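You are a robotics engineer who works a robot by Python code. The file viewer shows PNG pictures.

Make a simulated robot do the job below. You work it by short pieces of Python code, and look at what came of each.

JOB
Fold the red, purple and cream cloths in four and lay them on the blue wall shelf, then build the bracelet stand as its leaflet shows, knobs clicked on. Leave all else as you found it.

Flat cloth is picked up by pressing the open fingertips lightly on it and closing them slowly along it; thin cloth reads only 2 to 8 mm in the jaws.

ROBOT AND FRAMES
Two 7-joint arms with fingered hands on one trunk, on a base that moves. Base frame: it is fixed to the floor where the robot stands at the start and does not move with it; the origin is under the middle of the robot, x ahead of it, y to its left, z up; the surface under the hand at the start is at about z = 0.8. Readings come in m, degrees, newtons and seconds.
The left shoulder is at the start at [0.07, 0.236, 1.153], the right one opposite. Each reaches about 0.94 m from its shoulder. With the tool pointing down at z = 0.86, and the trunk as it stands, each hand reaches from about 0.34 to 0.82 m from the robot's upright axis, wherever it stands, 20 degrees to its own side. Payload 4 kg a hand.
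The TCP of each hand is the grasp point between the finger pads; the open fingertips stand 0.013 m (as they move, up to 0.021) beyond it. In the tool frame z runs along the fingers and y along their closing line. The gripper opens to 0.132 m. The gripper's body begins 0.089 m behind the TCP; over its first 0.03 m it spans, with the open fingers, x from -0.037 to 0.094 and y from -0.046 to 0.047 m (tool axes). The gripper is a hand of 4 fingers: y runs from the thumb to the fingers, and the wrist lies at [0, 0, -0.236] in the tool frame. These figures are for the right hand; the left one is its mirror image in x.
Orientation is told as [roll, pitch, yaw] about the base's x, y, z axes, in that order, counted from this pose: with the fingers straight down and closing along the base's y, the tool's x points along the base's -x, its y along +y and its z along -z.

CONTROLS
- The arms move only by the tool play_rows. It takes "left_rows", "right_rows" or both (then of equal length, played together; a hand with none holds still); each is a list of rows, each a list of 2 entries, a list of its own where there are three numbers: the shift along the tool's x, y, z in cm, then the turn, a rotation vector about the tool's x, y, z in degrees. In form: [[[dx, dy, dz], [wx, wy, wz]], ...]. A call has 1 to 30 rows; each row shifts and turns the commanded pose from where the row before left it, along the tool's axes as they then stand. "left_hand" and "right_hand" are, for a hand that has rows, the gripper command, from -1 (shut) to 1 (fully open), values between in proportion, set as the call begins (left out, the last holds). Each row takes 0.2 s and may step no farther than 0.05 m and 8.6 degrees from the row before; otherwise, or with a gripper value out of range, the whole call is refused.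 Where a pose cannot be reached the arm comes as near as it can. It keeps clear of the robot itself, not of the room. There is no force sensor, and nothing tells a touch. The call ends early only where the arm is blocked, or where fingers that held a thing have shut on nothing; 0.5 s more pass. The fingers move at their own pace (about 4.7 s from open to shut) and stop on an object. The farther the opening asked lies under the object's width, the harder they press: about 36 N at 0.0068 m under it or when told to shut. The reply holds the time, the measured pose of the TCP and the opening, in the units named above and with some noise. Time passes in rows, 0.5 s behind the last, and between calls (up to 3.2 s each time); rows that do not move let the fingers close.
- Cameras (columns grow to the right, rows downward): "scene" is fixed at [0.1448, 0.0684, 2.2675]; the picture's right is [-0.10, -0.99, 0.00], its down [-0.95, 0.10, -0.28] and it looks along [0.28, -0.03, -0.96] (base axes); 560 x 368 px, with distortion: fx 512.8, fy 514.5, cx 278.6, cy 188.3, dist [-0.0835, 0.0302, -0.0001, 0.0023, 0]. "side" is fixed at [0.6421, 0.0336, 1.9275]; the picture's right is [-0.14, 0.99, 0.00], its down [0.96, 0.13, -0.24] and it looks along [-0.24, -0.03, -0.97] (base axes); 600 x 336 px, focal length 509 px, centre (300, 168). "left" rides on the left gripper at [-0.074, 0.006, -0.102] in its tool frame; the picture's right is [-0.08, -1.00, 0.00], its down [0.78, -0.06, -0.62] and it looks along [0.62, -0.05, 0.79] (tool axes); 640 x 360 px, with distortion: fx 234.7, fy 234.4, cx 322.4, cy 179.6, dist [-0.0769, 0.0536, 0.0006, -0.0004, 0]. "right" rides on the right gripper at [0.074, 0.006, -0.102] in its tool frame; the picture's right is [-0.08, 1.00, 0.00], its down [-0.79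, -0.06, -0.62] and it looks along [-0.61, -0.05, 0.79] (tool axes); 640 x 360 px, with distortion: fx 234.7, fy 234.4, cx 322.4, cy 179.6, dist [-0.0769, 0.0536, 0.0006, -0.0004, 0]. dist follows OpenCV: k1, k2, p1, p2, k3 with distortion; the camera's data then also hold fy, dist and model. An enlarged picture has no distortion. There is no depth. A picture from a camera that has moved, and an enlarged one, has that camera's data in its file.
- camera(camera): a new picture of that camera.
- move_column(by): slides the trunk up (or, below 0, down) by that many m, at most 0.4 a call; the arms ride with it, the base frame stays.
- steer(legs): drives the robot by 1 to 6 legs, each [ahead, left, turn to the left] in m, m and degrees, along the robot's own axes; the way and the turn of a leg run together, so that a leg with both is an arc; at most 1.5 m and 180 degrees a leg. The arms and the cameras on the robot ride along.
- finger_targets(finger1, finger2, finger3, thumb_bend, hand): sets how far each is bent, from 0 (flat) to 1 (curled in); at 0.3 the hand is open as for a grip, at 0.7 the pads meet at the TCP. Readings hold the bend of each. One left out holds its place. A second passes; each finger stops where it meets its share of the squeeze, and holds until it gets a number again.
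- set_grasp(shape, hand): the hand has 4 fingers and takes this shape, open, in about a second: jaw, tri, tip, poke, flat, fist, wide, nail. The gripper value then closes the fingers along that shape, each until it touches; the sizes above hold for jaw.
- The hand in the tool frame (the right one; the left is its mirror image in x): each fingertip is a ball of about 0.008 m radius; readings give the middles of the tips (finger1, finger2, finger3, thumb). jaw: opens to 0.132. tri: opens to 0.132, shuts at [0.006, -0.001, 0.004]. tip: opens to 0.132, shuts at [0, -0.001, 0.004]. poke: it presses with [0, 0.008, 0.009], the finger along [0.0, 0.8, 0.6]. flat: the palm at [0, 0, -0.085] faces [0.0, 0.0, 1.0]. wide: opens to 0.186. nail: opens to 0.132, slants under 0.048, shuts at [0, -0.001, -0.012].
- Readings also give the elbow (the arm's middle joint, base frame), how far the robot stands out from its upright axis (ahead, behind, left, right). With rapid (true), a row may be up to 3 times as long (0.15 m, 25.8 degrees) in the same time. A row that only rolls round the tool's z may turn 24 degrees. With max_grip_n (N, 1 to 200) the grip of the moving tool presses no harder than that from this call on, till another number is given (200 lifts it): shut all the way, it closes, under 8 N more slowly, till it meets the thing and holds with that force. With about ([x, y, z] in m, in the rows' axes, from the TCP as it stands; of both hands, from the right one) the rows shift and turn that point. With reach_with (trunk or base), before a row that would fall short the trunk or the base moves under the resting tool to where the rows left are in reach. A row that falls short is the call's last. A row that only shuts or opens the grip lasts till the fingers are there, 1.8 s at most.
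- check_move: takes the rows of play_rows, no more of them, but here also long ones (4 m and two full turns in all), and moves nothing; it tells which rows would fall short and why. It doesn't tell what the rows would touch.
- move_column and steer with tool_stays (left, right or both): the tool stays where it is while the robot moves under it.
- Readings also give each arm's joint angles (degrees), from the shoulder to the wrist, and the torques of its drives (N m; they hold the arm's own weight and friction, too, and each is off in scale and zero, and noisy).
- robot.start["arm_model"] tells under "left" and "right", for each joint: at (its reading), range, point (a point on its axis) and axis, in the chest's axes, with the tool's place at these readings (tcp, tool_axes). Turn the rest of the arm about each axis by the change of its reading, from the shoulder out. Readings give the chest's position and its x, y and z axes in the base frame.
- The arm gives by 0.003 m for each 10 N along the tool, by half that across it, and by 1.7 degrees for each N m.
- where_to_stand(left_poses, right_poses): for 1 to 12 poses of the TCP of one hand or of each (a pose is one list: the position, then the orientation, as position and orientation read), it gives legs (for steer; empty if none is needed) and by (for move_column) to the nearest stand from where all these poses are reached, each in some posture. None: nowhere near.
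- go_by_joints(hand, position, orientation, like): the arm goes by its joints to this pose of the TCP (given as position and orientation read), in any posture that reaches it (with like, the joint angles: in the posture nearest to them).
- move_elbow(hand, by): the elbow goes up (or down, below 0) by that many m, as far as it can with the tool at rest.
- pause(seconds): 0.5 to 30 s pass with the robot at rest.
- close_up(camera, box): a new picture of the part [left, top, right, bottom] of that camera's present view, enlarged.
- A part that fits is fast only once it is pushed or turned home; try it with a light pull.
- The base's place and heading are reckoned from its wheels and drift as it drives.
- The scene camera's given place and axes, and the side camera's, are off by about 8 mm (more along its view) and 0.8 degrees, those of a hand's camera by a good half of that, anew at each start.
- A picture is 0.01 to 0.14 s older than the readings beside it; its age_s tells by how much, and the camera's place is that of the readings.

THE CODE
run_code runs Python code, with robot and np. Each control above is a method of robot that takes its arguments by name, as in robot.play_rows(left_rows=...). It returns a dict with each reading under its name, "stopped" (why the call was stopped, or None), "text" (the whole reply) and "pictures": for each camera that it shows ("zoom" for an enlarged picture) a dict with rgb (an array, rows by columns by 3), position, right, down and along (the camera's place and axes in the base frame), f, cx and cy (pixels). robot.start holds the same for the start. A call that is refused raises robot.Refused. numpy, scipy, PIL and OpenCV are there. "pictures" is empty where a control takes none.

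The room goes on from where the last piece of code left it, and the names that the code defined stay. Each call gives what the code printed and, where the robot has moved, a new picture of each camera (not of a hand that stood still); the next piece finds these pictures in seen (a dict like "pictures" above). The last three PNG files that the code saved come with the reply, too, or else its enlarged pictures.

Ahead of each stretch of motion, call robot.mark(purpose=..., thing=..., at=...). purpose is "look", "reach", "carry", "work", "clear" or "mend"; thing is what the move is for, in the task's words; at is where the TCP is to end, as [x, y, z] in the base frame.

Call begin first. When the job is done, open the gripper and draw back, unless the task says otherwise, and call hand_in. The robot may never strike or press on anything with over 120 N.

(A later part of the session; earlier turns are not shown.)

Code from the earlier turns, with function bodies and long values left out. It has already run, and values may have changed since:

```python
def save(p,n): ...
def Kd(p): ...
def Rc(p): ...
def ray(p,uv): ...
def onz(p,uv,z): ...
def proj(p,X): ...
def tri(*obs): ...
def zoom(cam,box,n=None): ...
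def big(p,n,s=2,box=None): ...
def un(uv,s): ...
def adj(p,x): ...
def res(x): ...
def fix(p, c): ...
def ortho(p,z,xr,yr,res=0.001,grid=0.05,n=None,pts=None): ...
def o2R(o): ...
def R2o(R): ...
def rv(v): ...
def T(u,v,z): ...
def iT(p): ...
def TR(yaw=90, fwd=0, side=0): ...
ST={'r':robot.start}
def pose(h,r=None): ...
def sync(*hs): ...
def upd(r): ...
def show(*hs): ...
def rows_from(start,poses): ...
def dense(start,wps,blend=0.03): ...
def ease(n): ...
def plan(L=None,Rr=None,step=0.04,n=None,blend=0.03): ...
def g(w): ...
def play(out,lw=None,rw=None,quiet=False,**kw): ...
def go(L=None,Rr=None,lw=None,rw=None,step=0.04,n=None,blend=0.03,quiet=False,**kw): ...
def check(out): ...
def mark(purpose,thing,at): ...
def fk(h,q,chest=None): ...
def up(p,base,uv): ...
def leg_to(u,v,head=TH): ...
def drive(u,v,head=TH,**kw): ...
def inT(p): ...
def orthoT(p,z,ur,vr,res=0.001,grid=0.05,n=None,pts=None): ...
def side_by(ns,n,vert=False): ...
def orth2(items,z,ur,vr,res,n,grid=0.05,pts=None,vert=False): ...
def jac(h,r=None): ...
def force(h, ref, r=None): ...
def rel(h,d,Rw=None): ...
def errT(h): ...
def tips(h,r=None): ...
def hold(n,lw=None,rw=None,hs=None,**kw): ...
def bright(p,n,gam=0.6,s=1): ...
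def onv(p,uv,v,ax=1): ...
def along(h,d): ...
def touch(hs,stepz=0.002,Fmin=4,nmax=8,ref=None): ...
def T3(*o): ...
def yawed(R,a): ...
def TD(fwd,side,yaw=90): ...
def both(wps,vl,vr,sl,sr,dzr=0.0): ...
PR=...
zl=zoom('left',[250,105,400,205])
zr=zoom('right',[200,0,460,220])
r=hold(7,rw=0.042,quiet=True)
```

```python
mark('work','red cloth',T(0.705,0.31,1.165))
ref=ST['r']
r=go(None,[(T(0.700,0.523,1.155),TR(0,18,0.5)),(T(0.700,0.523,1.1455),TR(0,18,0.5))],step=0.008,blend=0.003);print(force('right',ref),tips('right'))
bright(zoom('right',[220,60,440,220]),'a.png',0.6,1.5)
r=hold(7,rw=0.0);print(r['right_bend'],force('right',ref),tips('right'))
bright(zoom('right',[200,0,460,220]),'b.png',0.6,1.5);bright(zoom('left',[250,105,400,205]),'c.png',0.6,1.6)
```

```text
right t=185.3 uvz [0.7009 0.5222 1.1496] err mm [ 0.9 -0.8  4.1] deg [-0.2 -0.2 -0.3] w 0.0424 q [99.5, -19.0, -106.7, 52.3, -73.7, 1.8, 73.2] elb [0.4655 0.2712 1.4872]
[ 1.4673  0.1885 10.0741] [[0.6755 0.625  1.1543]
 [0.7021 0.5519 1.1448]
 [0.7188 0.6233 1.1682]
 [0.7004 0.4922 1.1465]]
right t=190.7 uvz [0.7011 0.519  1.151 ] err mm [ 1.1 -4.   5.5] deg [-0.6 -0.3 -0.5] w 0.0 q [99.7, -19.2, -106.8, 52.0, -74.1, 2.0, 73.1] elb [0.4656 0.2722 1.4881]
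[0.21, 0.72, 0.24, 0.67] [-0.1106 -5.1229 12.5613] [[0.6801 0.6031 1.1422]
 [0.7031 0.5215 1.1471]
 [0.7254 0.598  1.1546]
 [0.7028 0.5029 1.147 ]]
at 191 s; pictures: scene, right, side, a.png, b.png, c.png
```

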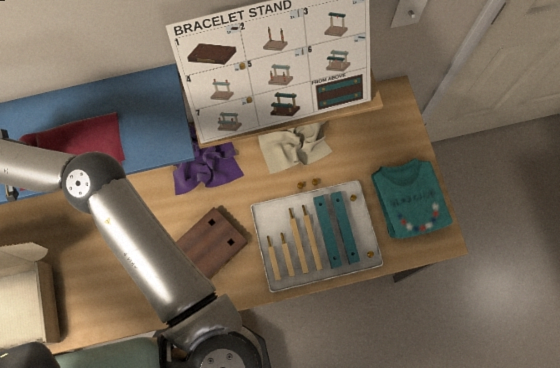

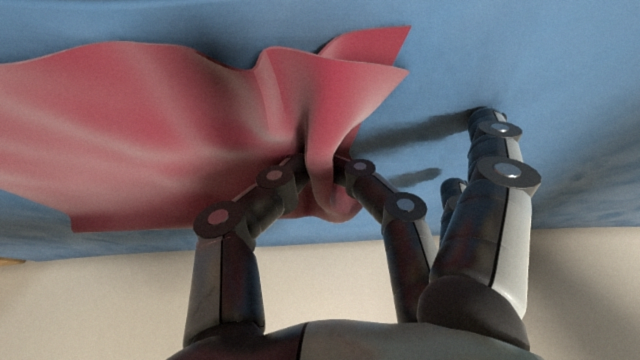

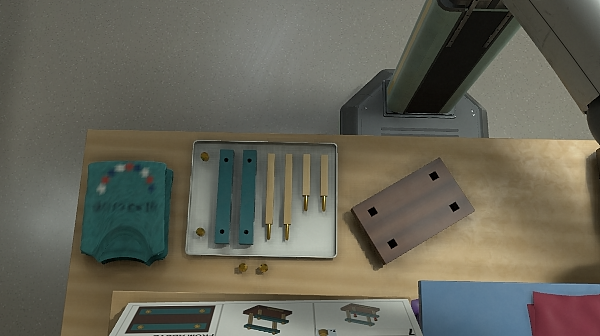

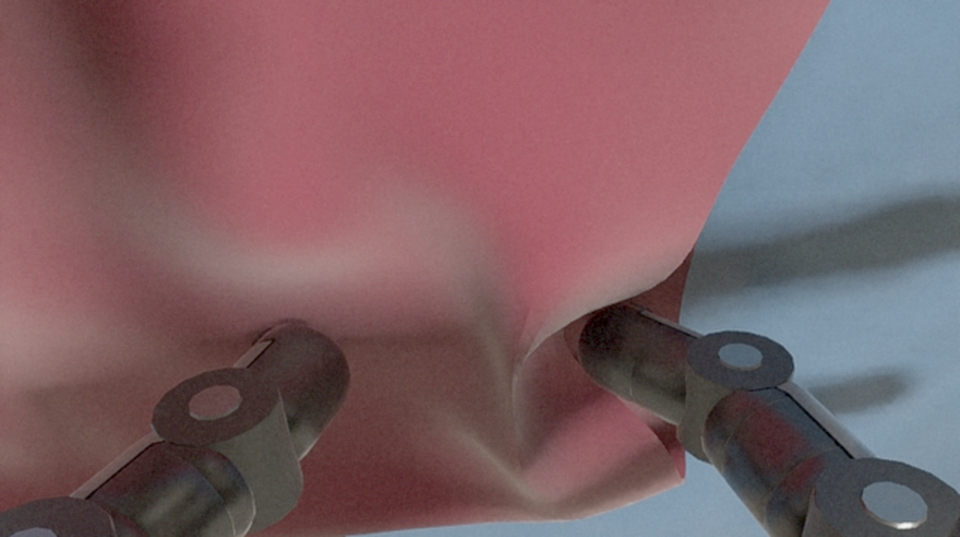

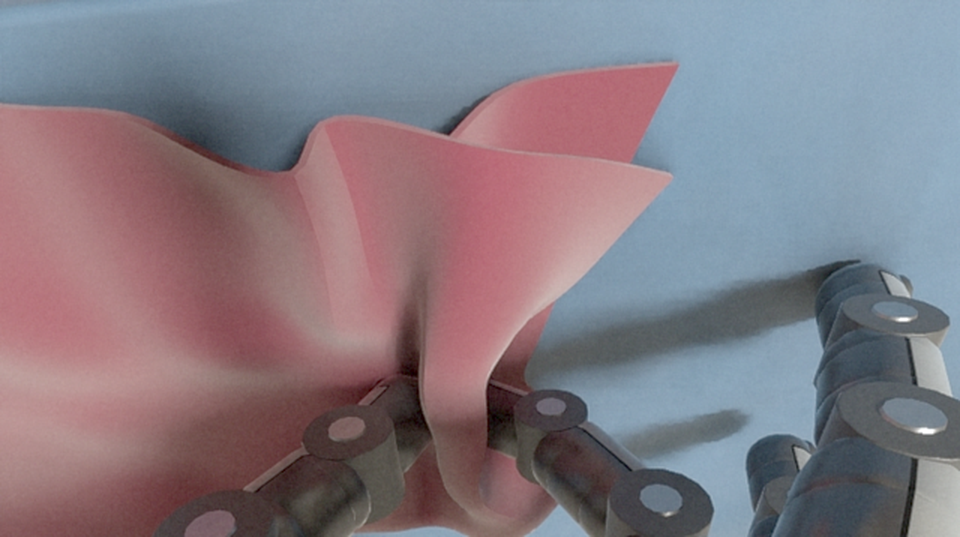

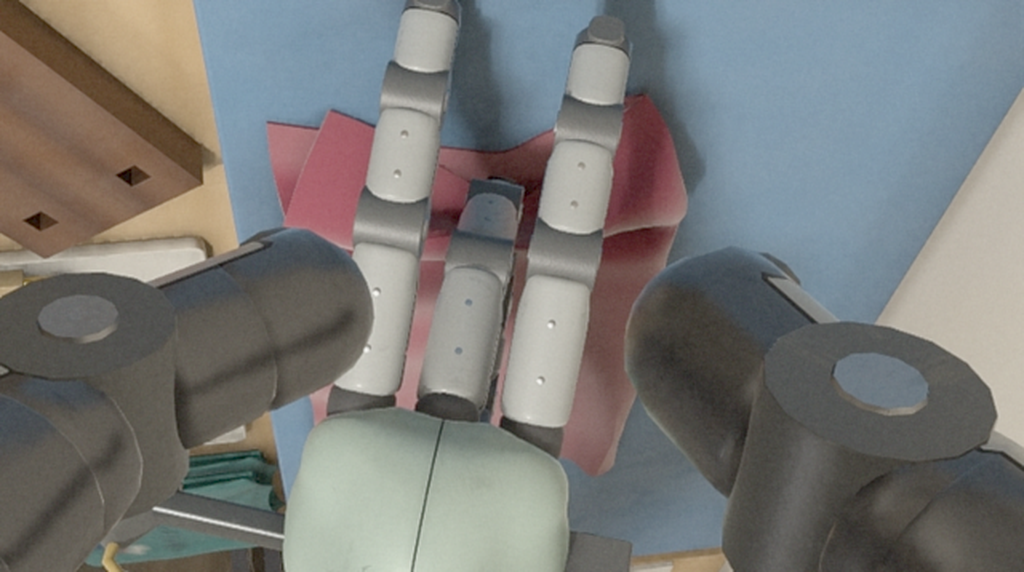

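```python
r=go(None,[(T(0.701,0.518,1.175),TR(0,18,2)),(T(0.702,0.49,1.225),TR(0,18,12))],step=0.015,blend=0.01);print(r['right_bend'],tips('right'))
bright(robot.camera(camera='right')['pictures']['right'],'b.png',0.6,1.8);bright(zoom('left',[250,105,400,235]),'c.png',0.6,1.6);bright(zoom('scene',[0,90,170,200]),'a.png',0.7,1.8)
```

```text
right t=192.8 uvz [0.702  0.4895 1.224 ] err mm [-0.  -0.5 -1. ] deg [-0.2  0.2  0.1] w 0.0 q [106.0, -1.1, -100.2, 74.2, -68.6, 3.3, 79.4] elb [0.485  0.1673 1.5351]
[0.26, 0.72, 0.27, 0.67] [[0.6812 0.5681 1.2296]
 [0.7034 0.493  1.219 ]
 [0.7248 0.5651 1.2442]
 [0.7038 0.4746 1.2167]]
at 193 s; pictures: scene, right, side, b.png, c.png, a.png
```

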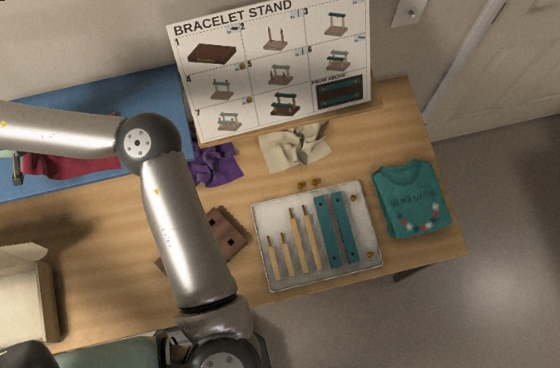

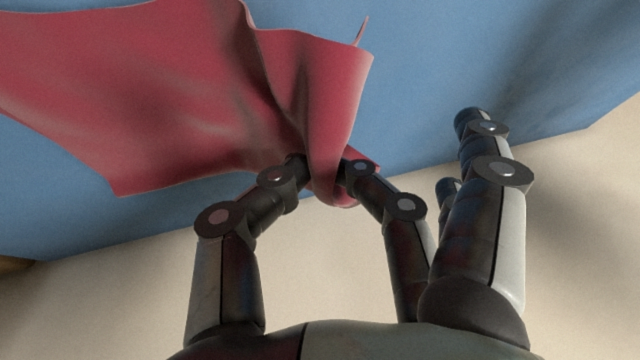

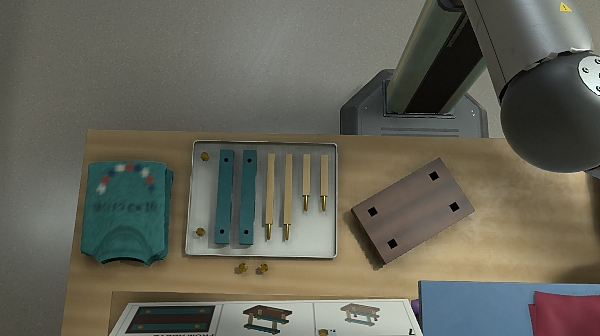

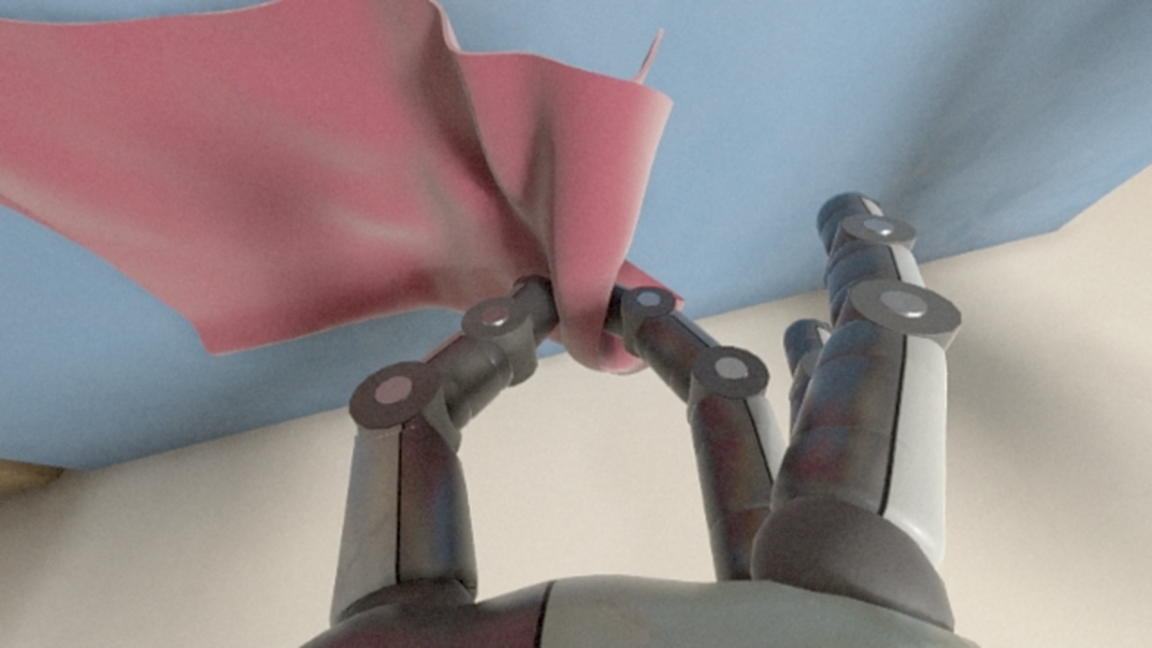

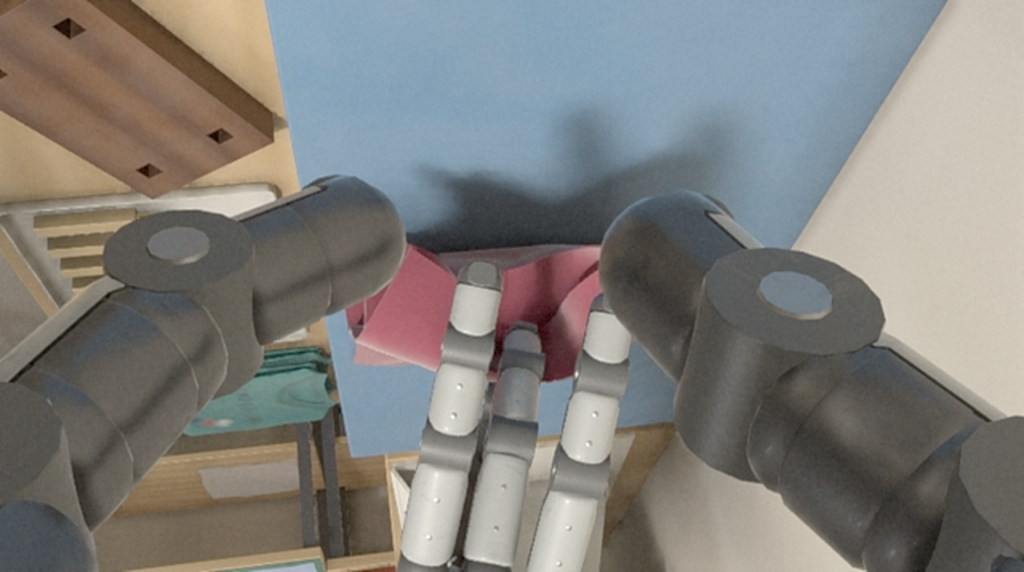

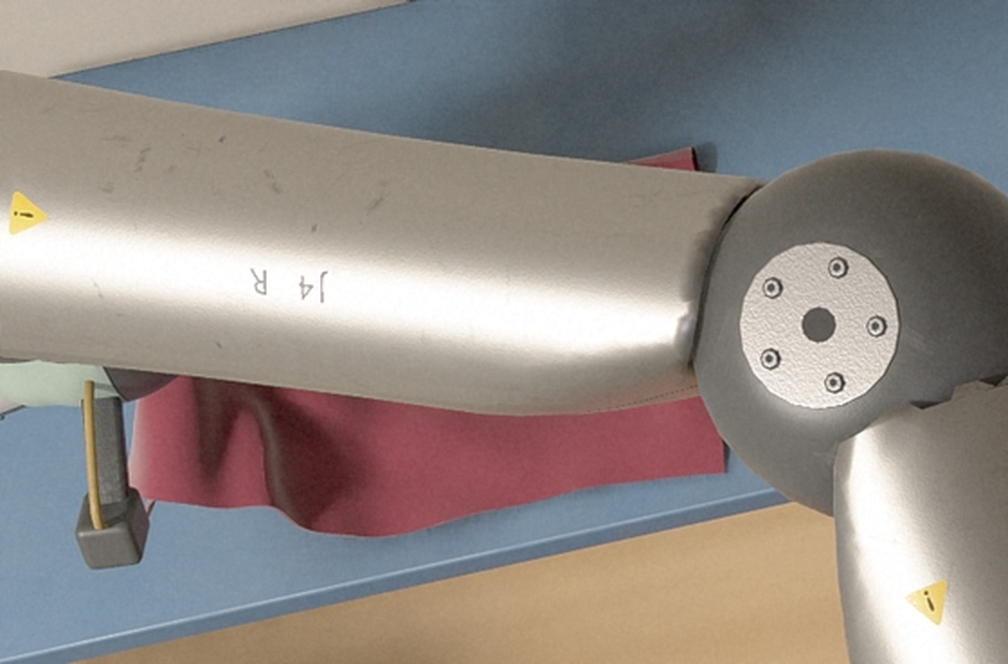

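```python
sync('right')
out=plan(None,[(T(0.704,0.45,1.238),TR(0,18,22)),(T(0.705,0.40,1.222),TR(0,18,35)),(T(0.705,0.372,1.195),TR(0,18,44)),(T(0.705,0.366,1.178),TR(0,18,46))],step=0.018,blend=0.015)
t=check(out)
if t.startswith('every row'):
    r=play(out)
    bright(robot.camera(camera='right')['pictures']['right'],'b.png',0.6,1.8);bright(zoom('left',[270,125,380,205]),'c.png',0.6,1.6);bright(zoom('scene',[30,90,170,200]),'a.png',0.7,1.8)
```

```text
every row is in reach
right fingertips at the last pose, as now bent (base frame): [[0.627, 0.509, 1.226], [0.656, 0.456, 1.175], [0.671, 0.503, 1.237], [0.657, 0.442, 1.164]]
right t=196.7 uvz [0.7051 0.3675 1.1779] err mm [ 0.1  1.5 -0.1] deg [ 0.3 -0.3 -0.2] w 0.0 q [85.1, 40.9, -93.4, 100.3, -35.3, 1.3, 65.2] elb [ 0.4311 -0.0739  1.417 ]
at 197 s; pictures: scene, right, side, b.png, c.png, a.png
```

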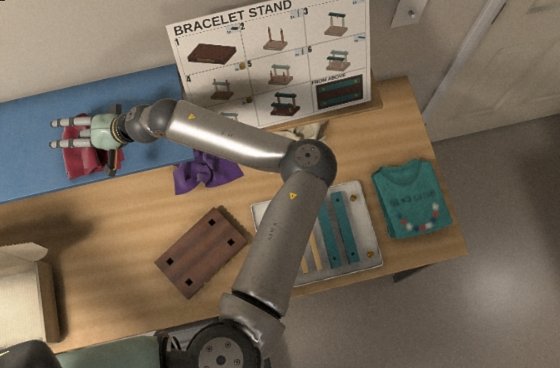

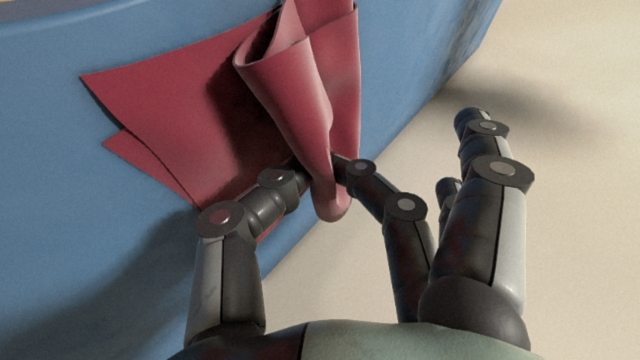

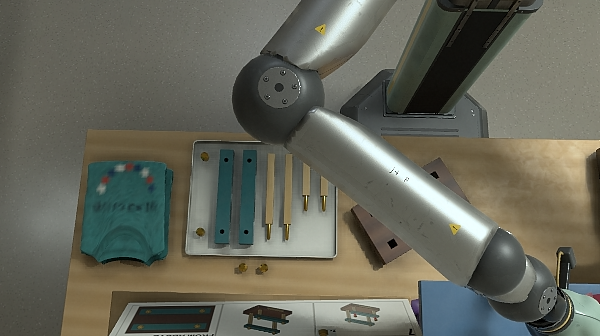

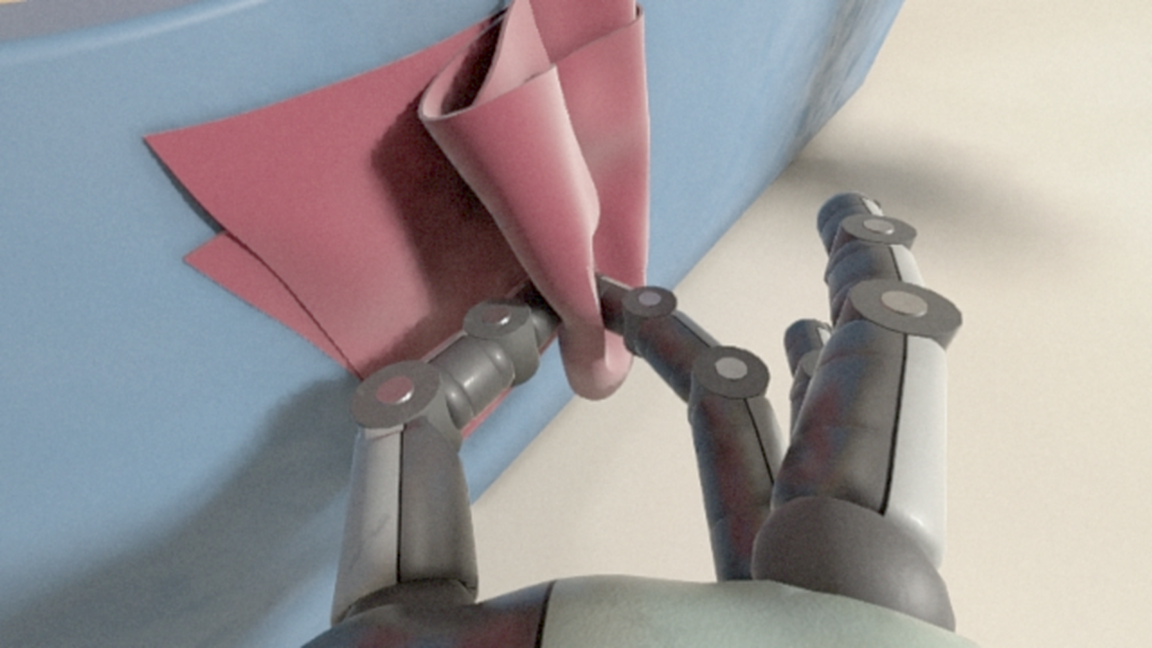

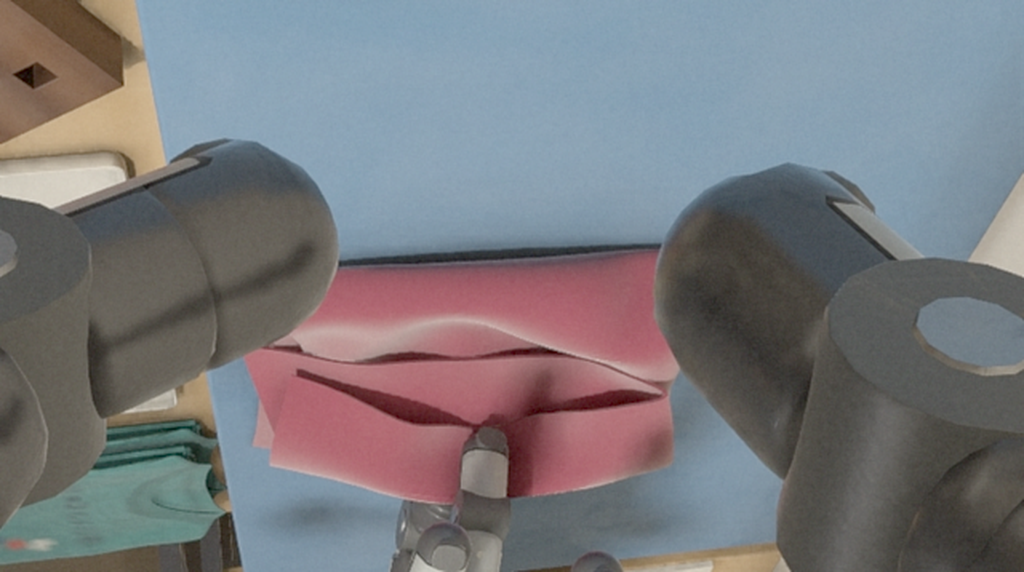

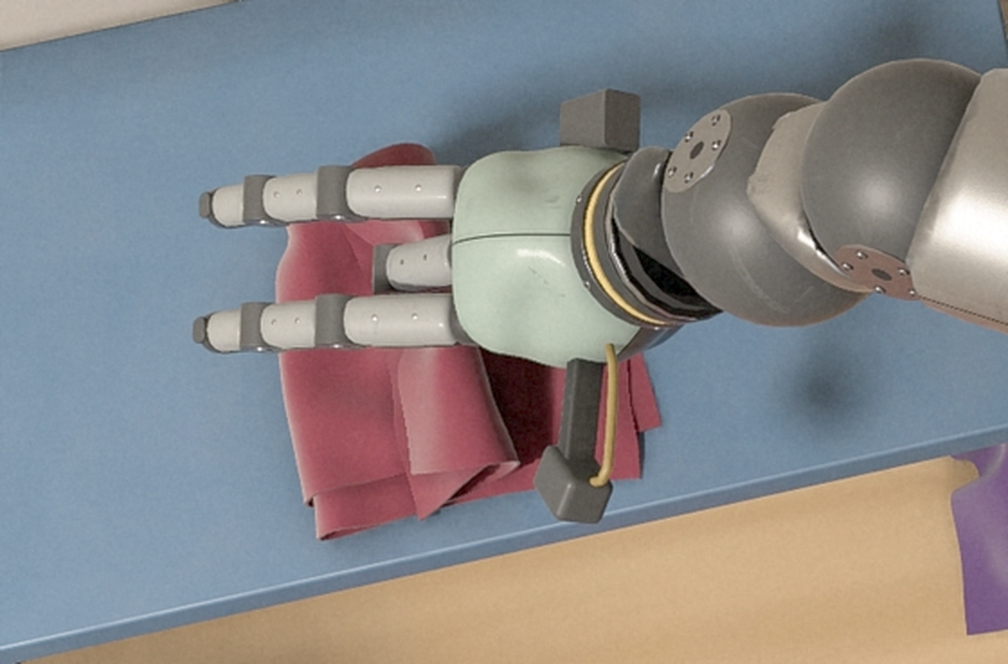

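```python
r=go(None,[(T(0.705,0.364,1.174),TR(0,18,46))],n=1,quiet=True)
r=hold(5,rw=0.026,quiet=True)
r=go(None,[along('right',[0,0,-0.03]),(T(0.70,0.325,1.225),TR(0,18,25))],step=0.02,blend=0.01)
bright(robot.camera(camera='right')['pictures']['right'],'b.png',0.6,1.8);bright(zoom('left',[270,125,380,205]),'c.png',0.6,1.6);bright(zoom('scene',[30,90,170,200]),'a.png',0.7,1.8)
```

```text
right t=201.6 uvz [0.7    0.3265 1.2254] err mm [0.  1.5 0.4] deg [ 0.4 -0.2 -0.3] w 0.027 q [101.5, 34.8, -96.2, 100.5, -58.6, 1.3, 72.3] elb [ 0.4471 -0.0428  1.498 ]
at 202 s; pictures: scene, right, side, b.png, c.png, a.png
```

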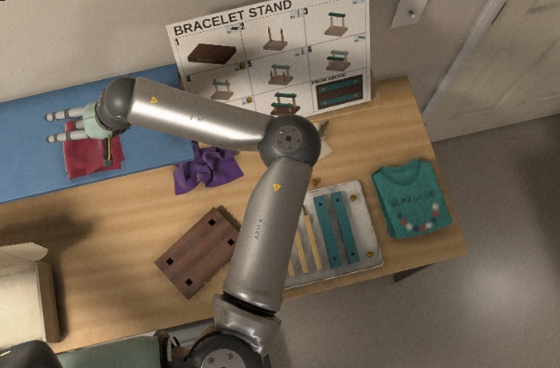

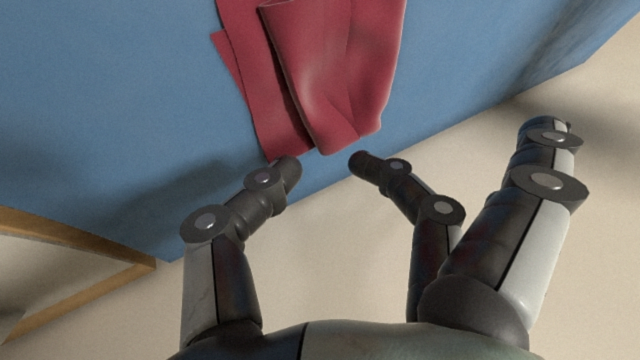

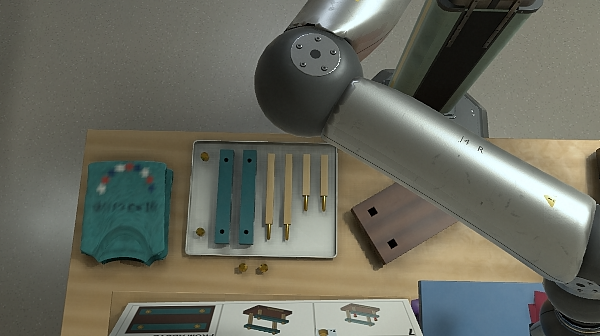

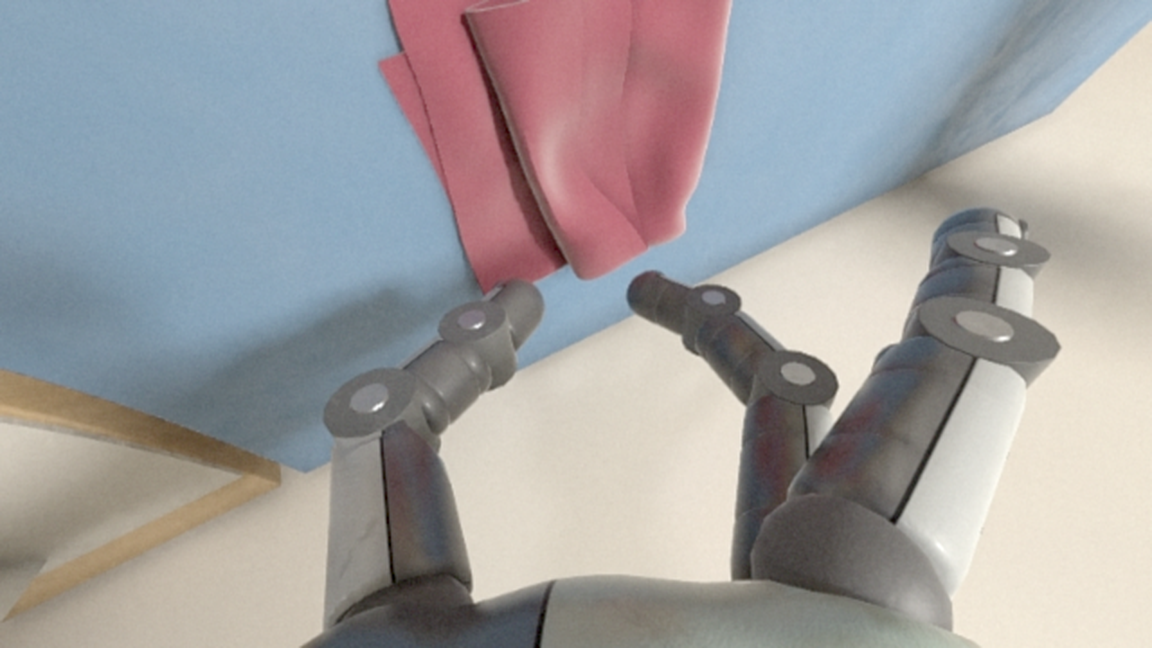

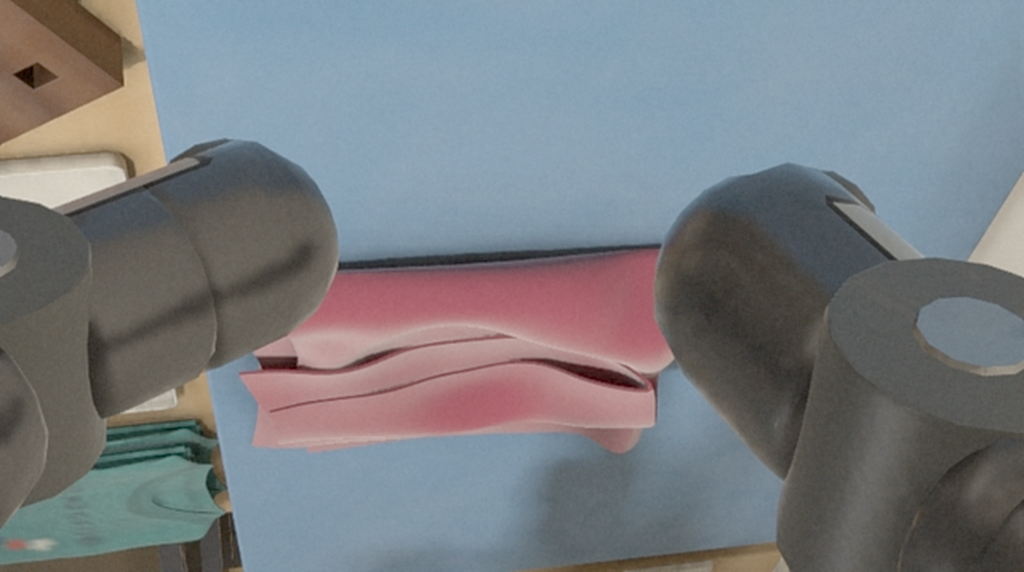

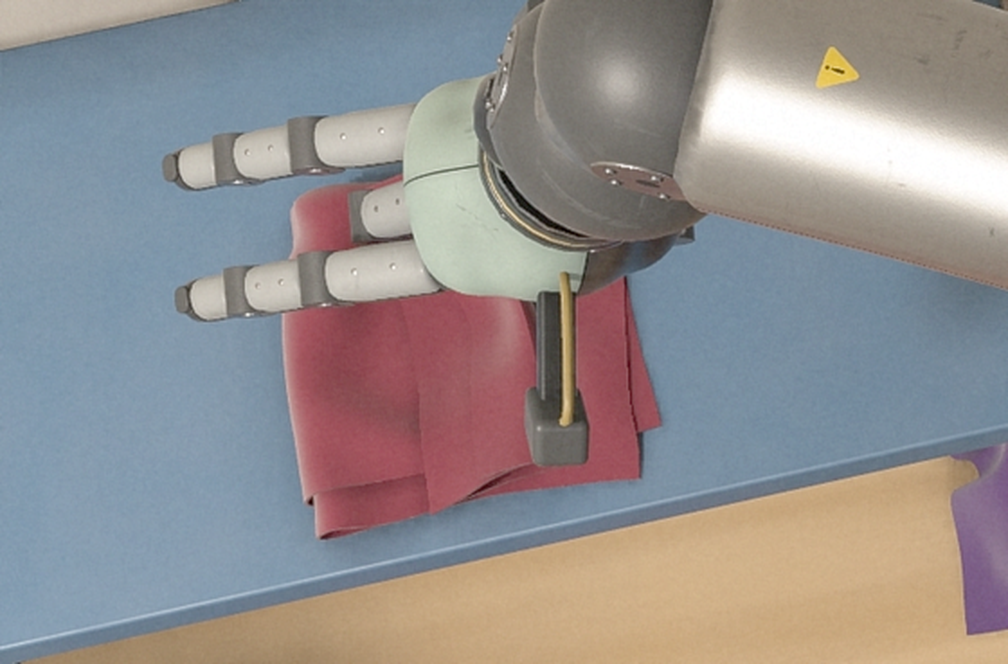

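```python
PR=robot.camera(camera='right')['pictures']['right'];zr=zoom('right',[190,0,430,170])
orth2([zr],1.143,(0.62,0.8),(0.28,0.48),0.0003,'a.png',0.02)
orth2([fix(zoom('scene',[30,90,170,200]),'scene')],1.13,(0.6,0.8),(0.28,0.48),0.0003,'b.png',0.02)
```

```text
at 202 s; pictures: a.png, b.png
```

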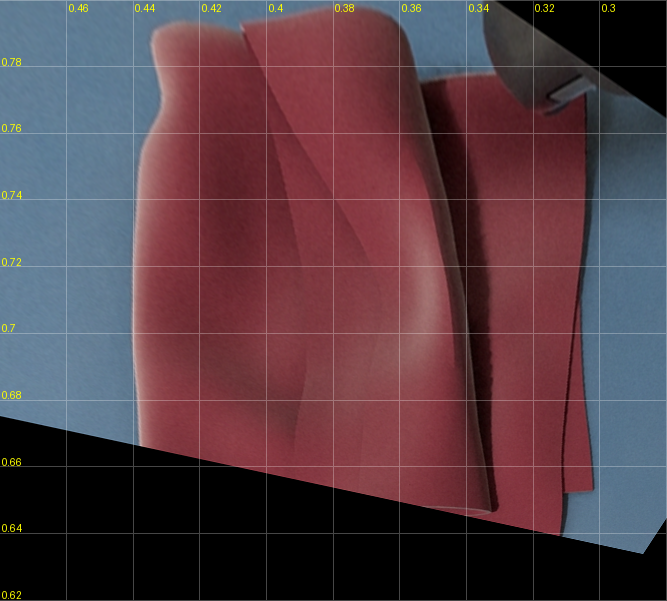

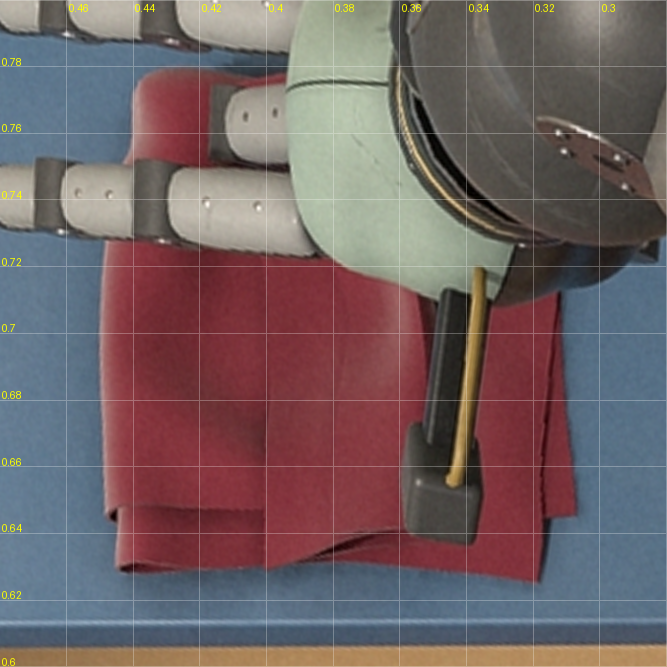

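```python
r=upd(robot.set_grasp(shape='jaw',hand='right'));sync('right')
Rs=TR(0,0,-10);ftip=np.array([0,0.074,0.005])
def at_tip(P,R,t): return (T(*P)-R@np.array(t),R)
out=plan(None,[at_tip((0.706,0.386,1.19),Rs,ftip),at_tip((0.706,0.384,1.160),Rs,ftip)],step=0.03,blend=0.015)
t=check(out)
if t.startswith('every row'):
    r=play(out);ref=r;print(tips('right'))
    r=touch(['right'],0.002,1.2,8);print(tips('right'))
    bright(robot.camera(camera='right')['pictures']['right'],'b.png',0.6,1.8)
```

```text
every row is in reach
right fingertips at the last pose, as now bent (base frame): [[0.631, 0.464, 1.159], [0.654, 0.464, 1.159], [0.676, 0.47, 1.159], [0.671, 0.322, 1.185]]
right t=205.2 uvz [0.706  0.3115 1.1774] err mm [ 0.  -0.5 -0.4] deg [-0.   0.   0.2] w 0.1318 q [111.8, -5.0, -127.8, 61.8, -74.8, 32.9, 61.7] elb [0.4761 0.1855 1.5531]
[[0.6826 0.3835 1.1589]
 [0.7054 0.3835 1.1594]
 [0.7286 0.3836 1.1591]
 [0.7062 0.2354 1.1867]]
0 right z cmd 1.1758 meas 1.1755 F [-0.7  0.3  0.1]
1 right z cmd 1.1738 meas 1.1733 F [-0.7  0.2  0.3]
2 right z cmd 1.1718 meas 1.1713 F [-0.3  0.1  1.2]
3 right z cmd 1.1698 meas 1.1692 F [-0.9  0.5  0.9]
4 right z cmd 1.1678 meas 1.1674 F [-0.8  0.3  0.9]
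5 right z cmd 1.1658 meas 1.1649 F [-0.1  1.   3.2]
[[0.682  0.3827 1.1467]
 [0.7048 0.3827 1.1473]
 [0.728  0.3828 1.147 ]
 [0.7056 0.2346 1.1738]]
at 209 s; pictures: scene, right, side, b.png
```

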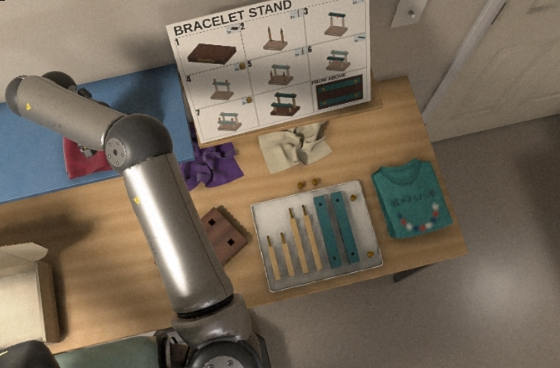

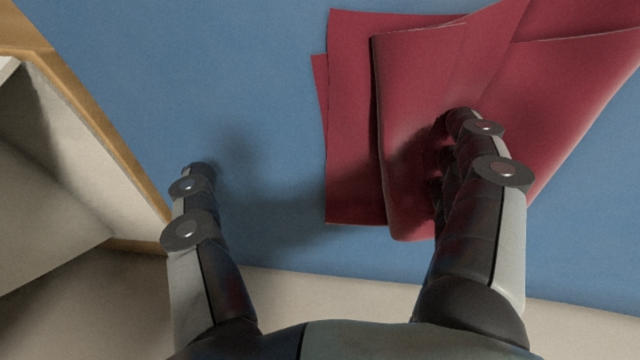

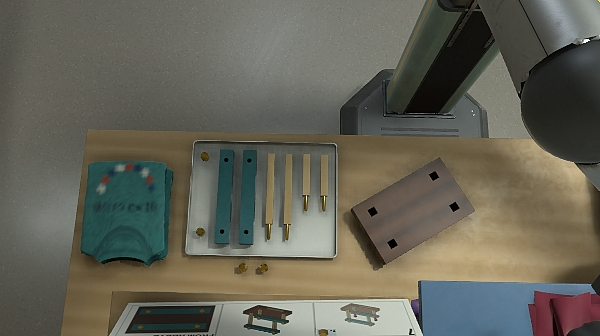

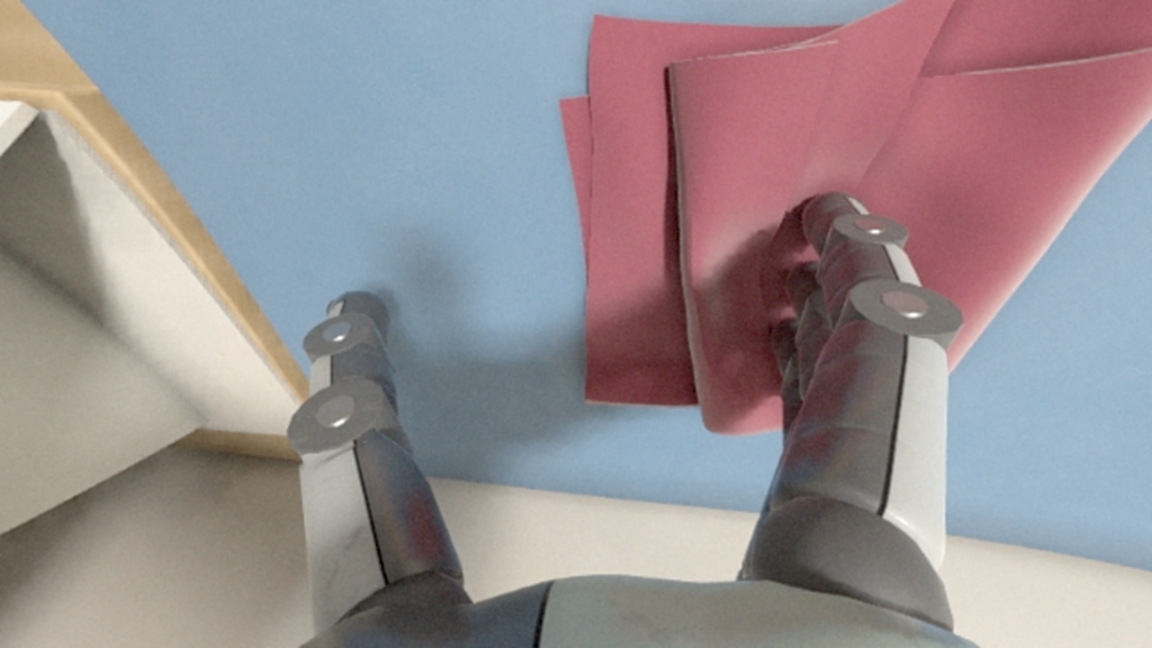

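```python
r=go(None,[rel('right',[0,-0.035,0])],step=0.012);print(force('right',ref))
bright(robot.camera(camera='right')['pictures']['right'],'b.png',0.6,1.8);bright(zoom('left',[270,125,380,205]),'c.png',0.6,1.6)
```

```text
right t=210.3 uvz [0.7058 0.2753 1.1655] err mm [-0.2 -1.7 -0.3] deg [ 0.4 -0.   0.2] w 0.1318 q [112.1, 0.7, -128.8, 68.0, -71.6, 30.2, 62.7] elb [0.4789 0.1496 1.5569]
[-0.1448  1.2497  2.6307]
at 210 s; pictures: scene, right, side, b.png, c.png
```

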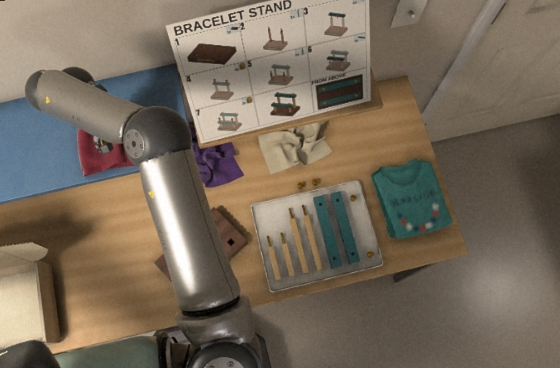

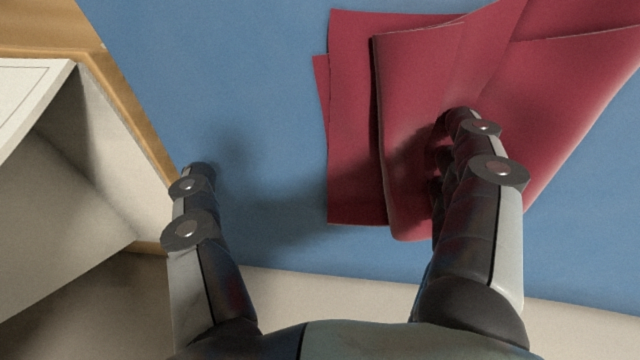

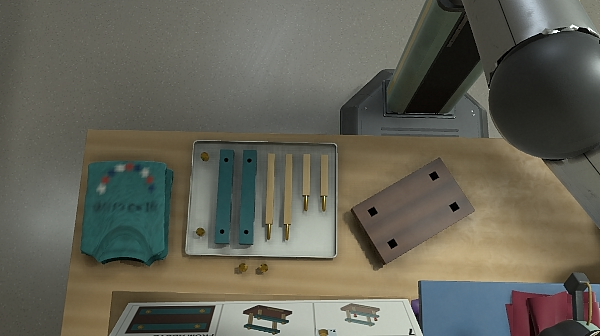

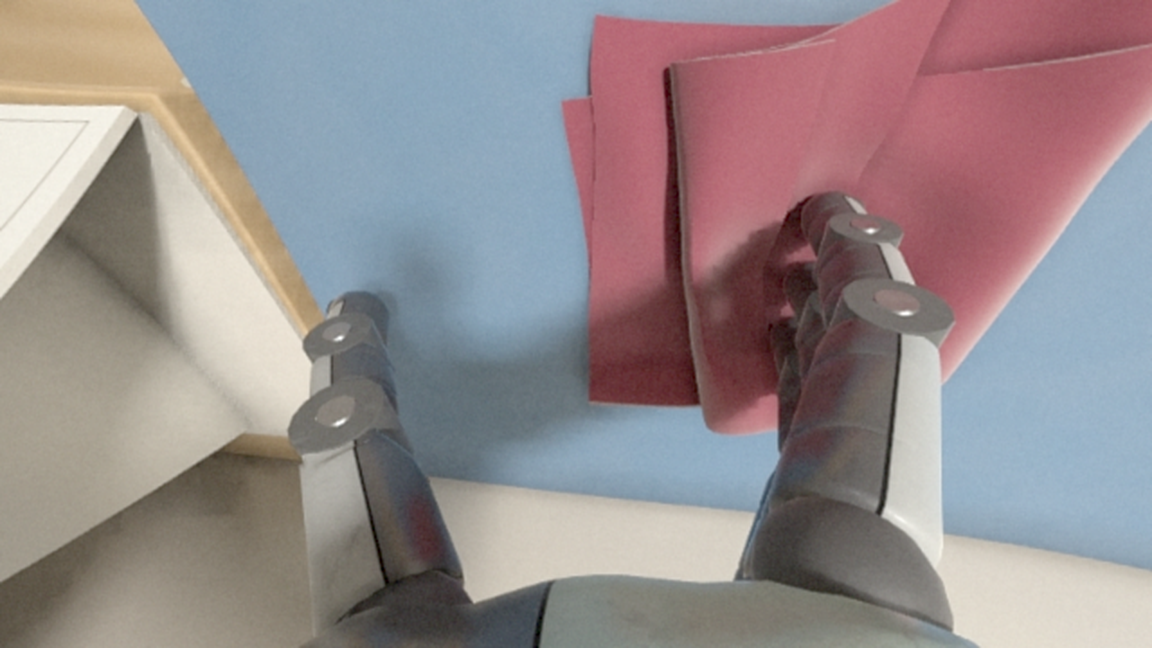

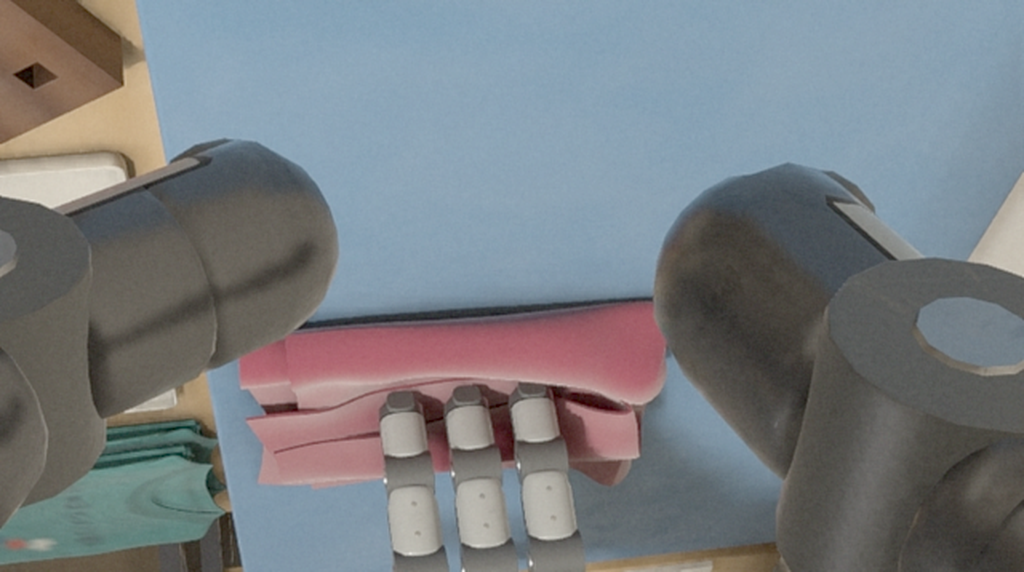

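```python
sync('left')
RL=TR(90,0,-30)
out=plan([(T(0.69,0.50,1.23),TR(90,3,-30)),(T(0.697,0.40,1.175),RL),(T(0.697,0.392,1.156),RL)],None,step=0.035,blend=0.02)
t=check(out)
if t.startswith('every row'):
    r=play(out);refL=r
    r=touch(['left'],0.003,4,6);print(tips('left'))
    bright(robot.camera(camera='left')['pictures']['left'],'a.png',0.6,1.8);bright(robot.camera(camera='right')['pictures']['right'],'b.png',0.6,1.8)
```

```text
every row is in reach
left fingertips at the last pose, as now bent (base frame): [[0.539, 0.486, 1.155], [0.624, 0.468, 1.152], [0.544, 0.447, 1.178], [0.665, 0.474, 1.154]]
left t=213.7 uvz [0.6959 0.3912 1.1563] err mm [-1.1 -0.8  0.3] deg [-0.   0.1 -0.1] w 0.0251 q [100.5, 26.9, -109.8, 83.0, -48.7, 26.1, -25.3] elb [0.4705 0.731  1.4922]
0 left z cmd 1.1530 meas 1.1533 F [ 0.6 -0.7 -1. ]
1 left z cmd 1.1500 meas 1.1511 F [0.3 0.1 1.1]
2 left z cmd 1.1470 meas 1.1484 F [ 0.6 -0.   2.2]
3 left z cmd 1.1440 meas 1.1471 F [ 1.  -0.1  6.4]
[[0.5946 0.4168 1.1464]
 [0.677  0.3883 1.1433]
 [0.594  0.3763 1.1691]
 [0.7173 0.3889 1.1443]]
at 216 s; pictures: scene, left, side, a.png, b.png
```

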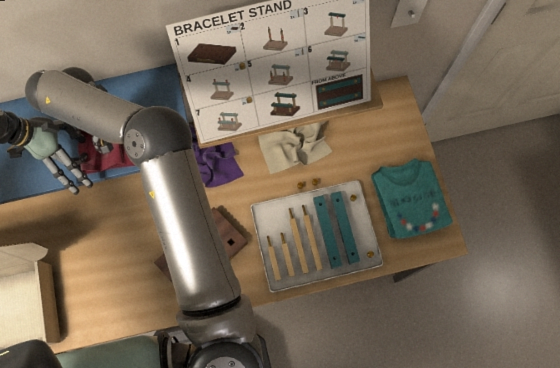

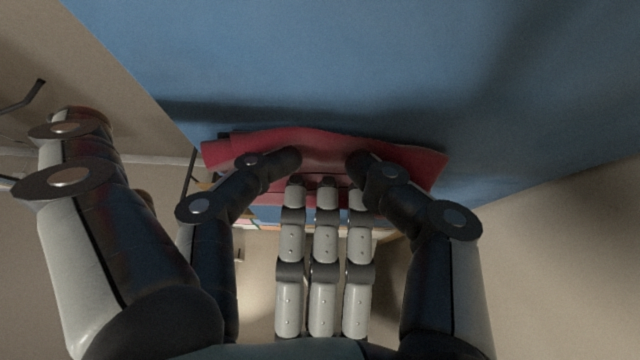

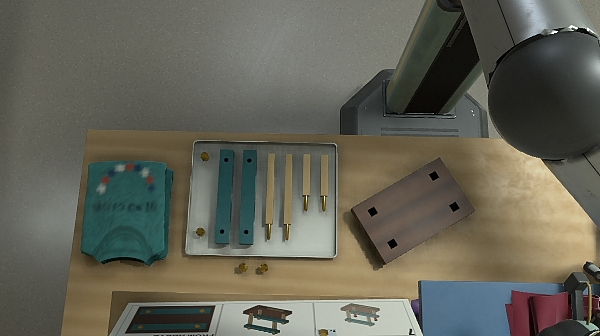

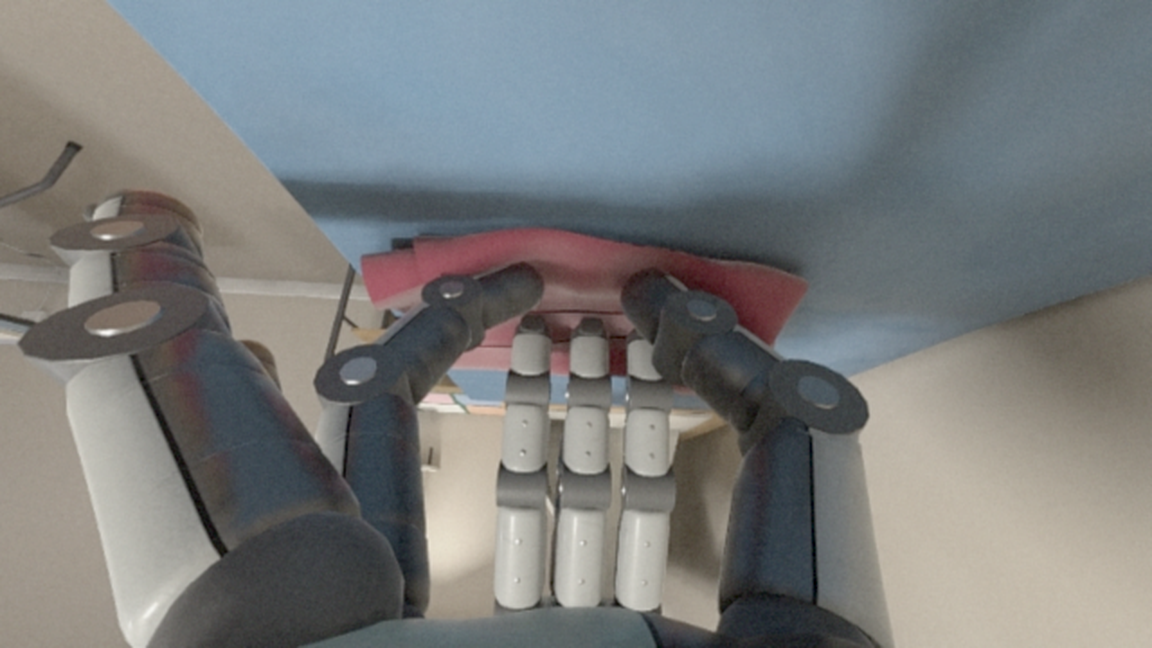

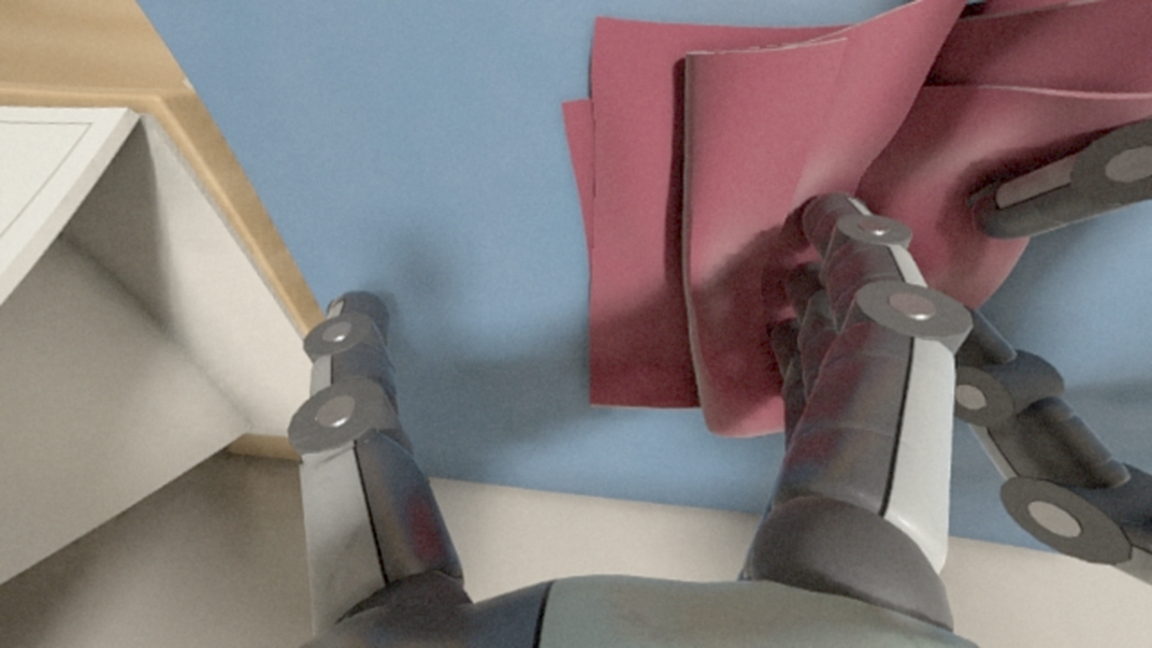

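```python
r=go(None,[rel('right',[0,-0.034,-0.003])],rw=0.10,n=6);print(force('right',ref),tips('right'))
bright(robot.camera(camera='right')['pictures']['right'],'b.png',0.6,1.8);bright(robot.camera(camera='left')['pictures']['left'],'a.png',0.6,1.8)
```

```text
right t=218.1 uvz [0.7054 0.2419 1.1631] err mm [-0.6 -1.1  0.3] deg [ 0.4 -0.   0.2] w 0.1004 q [112.6, 5.3, -129.0, 71.6, -71.2, 28.1, 61.5] elb [0.4784 0.1225 1.56  ]
[0.2546 1.3421 3.0461] [[0.6826 0.2981 1.1485]
 [0.7049 0.2995 1.1484]
 [0.7279 0.2987 1.1485]
 [0.7049 0.184  1.1689]]
at 218 s; pictures: scene, right, side, b.png, a.png
```

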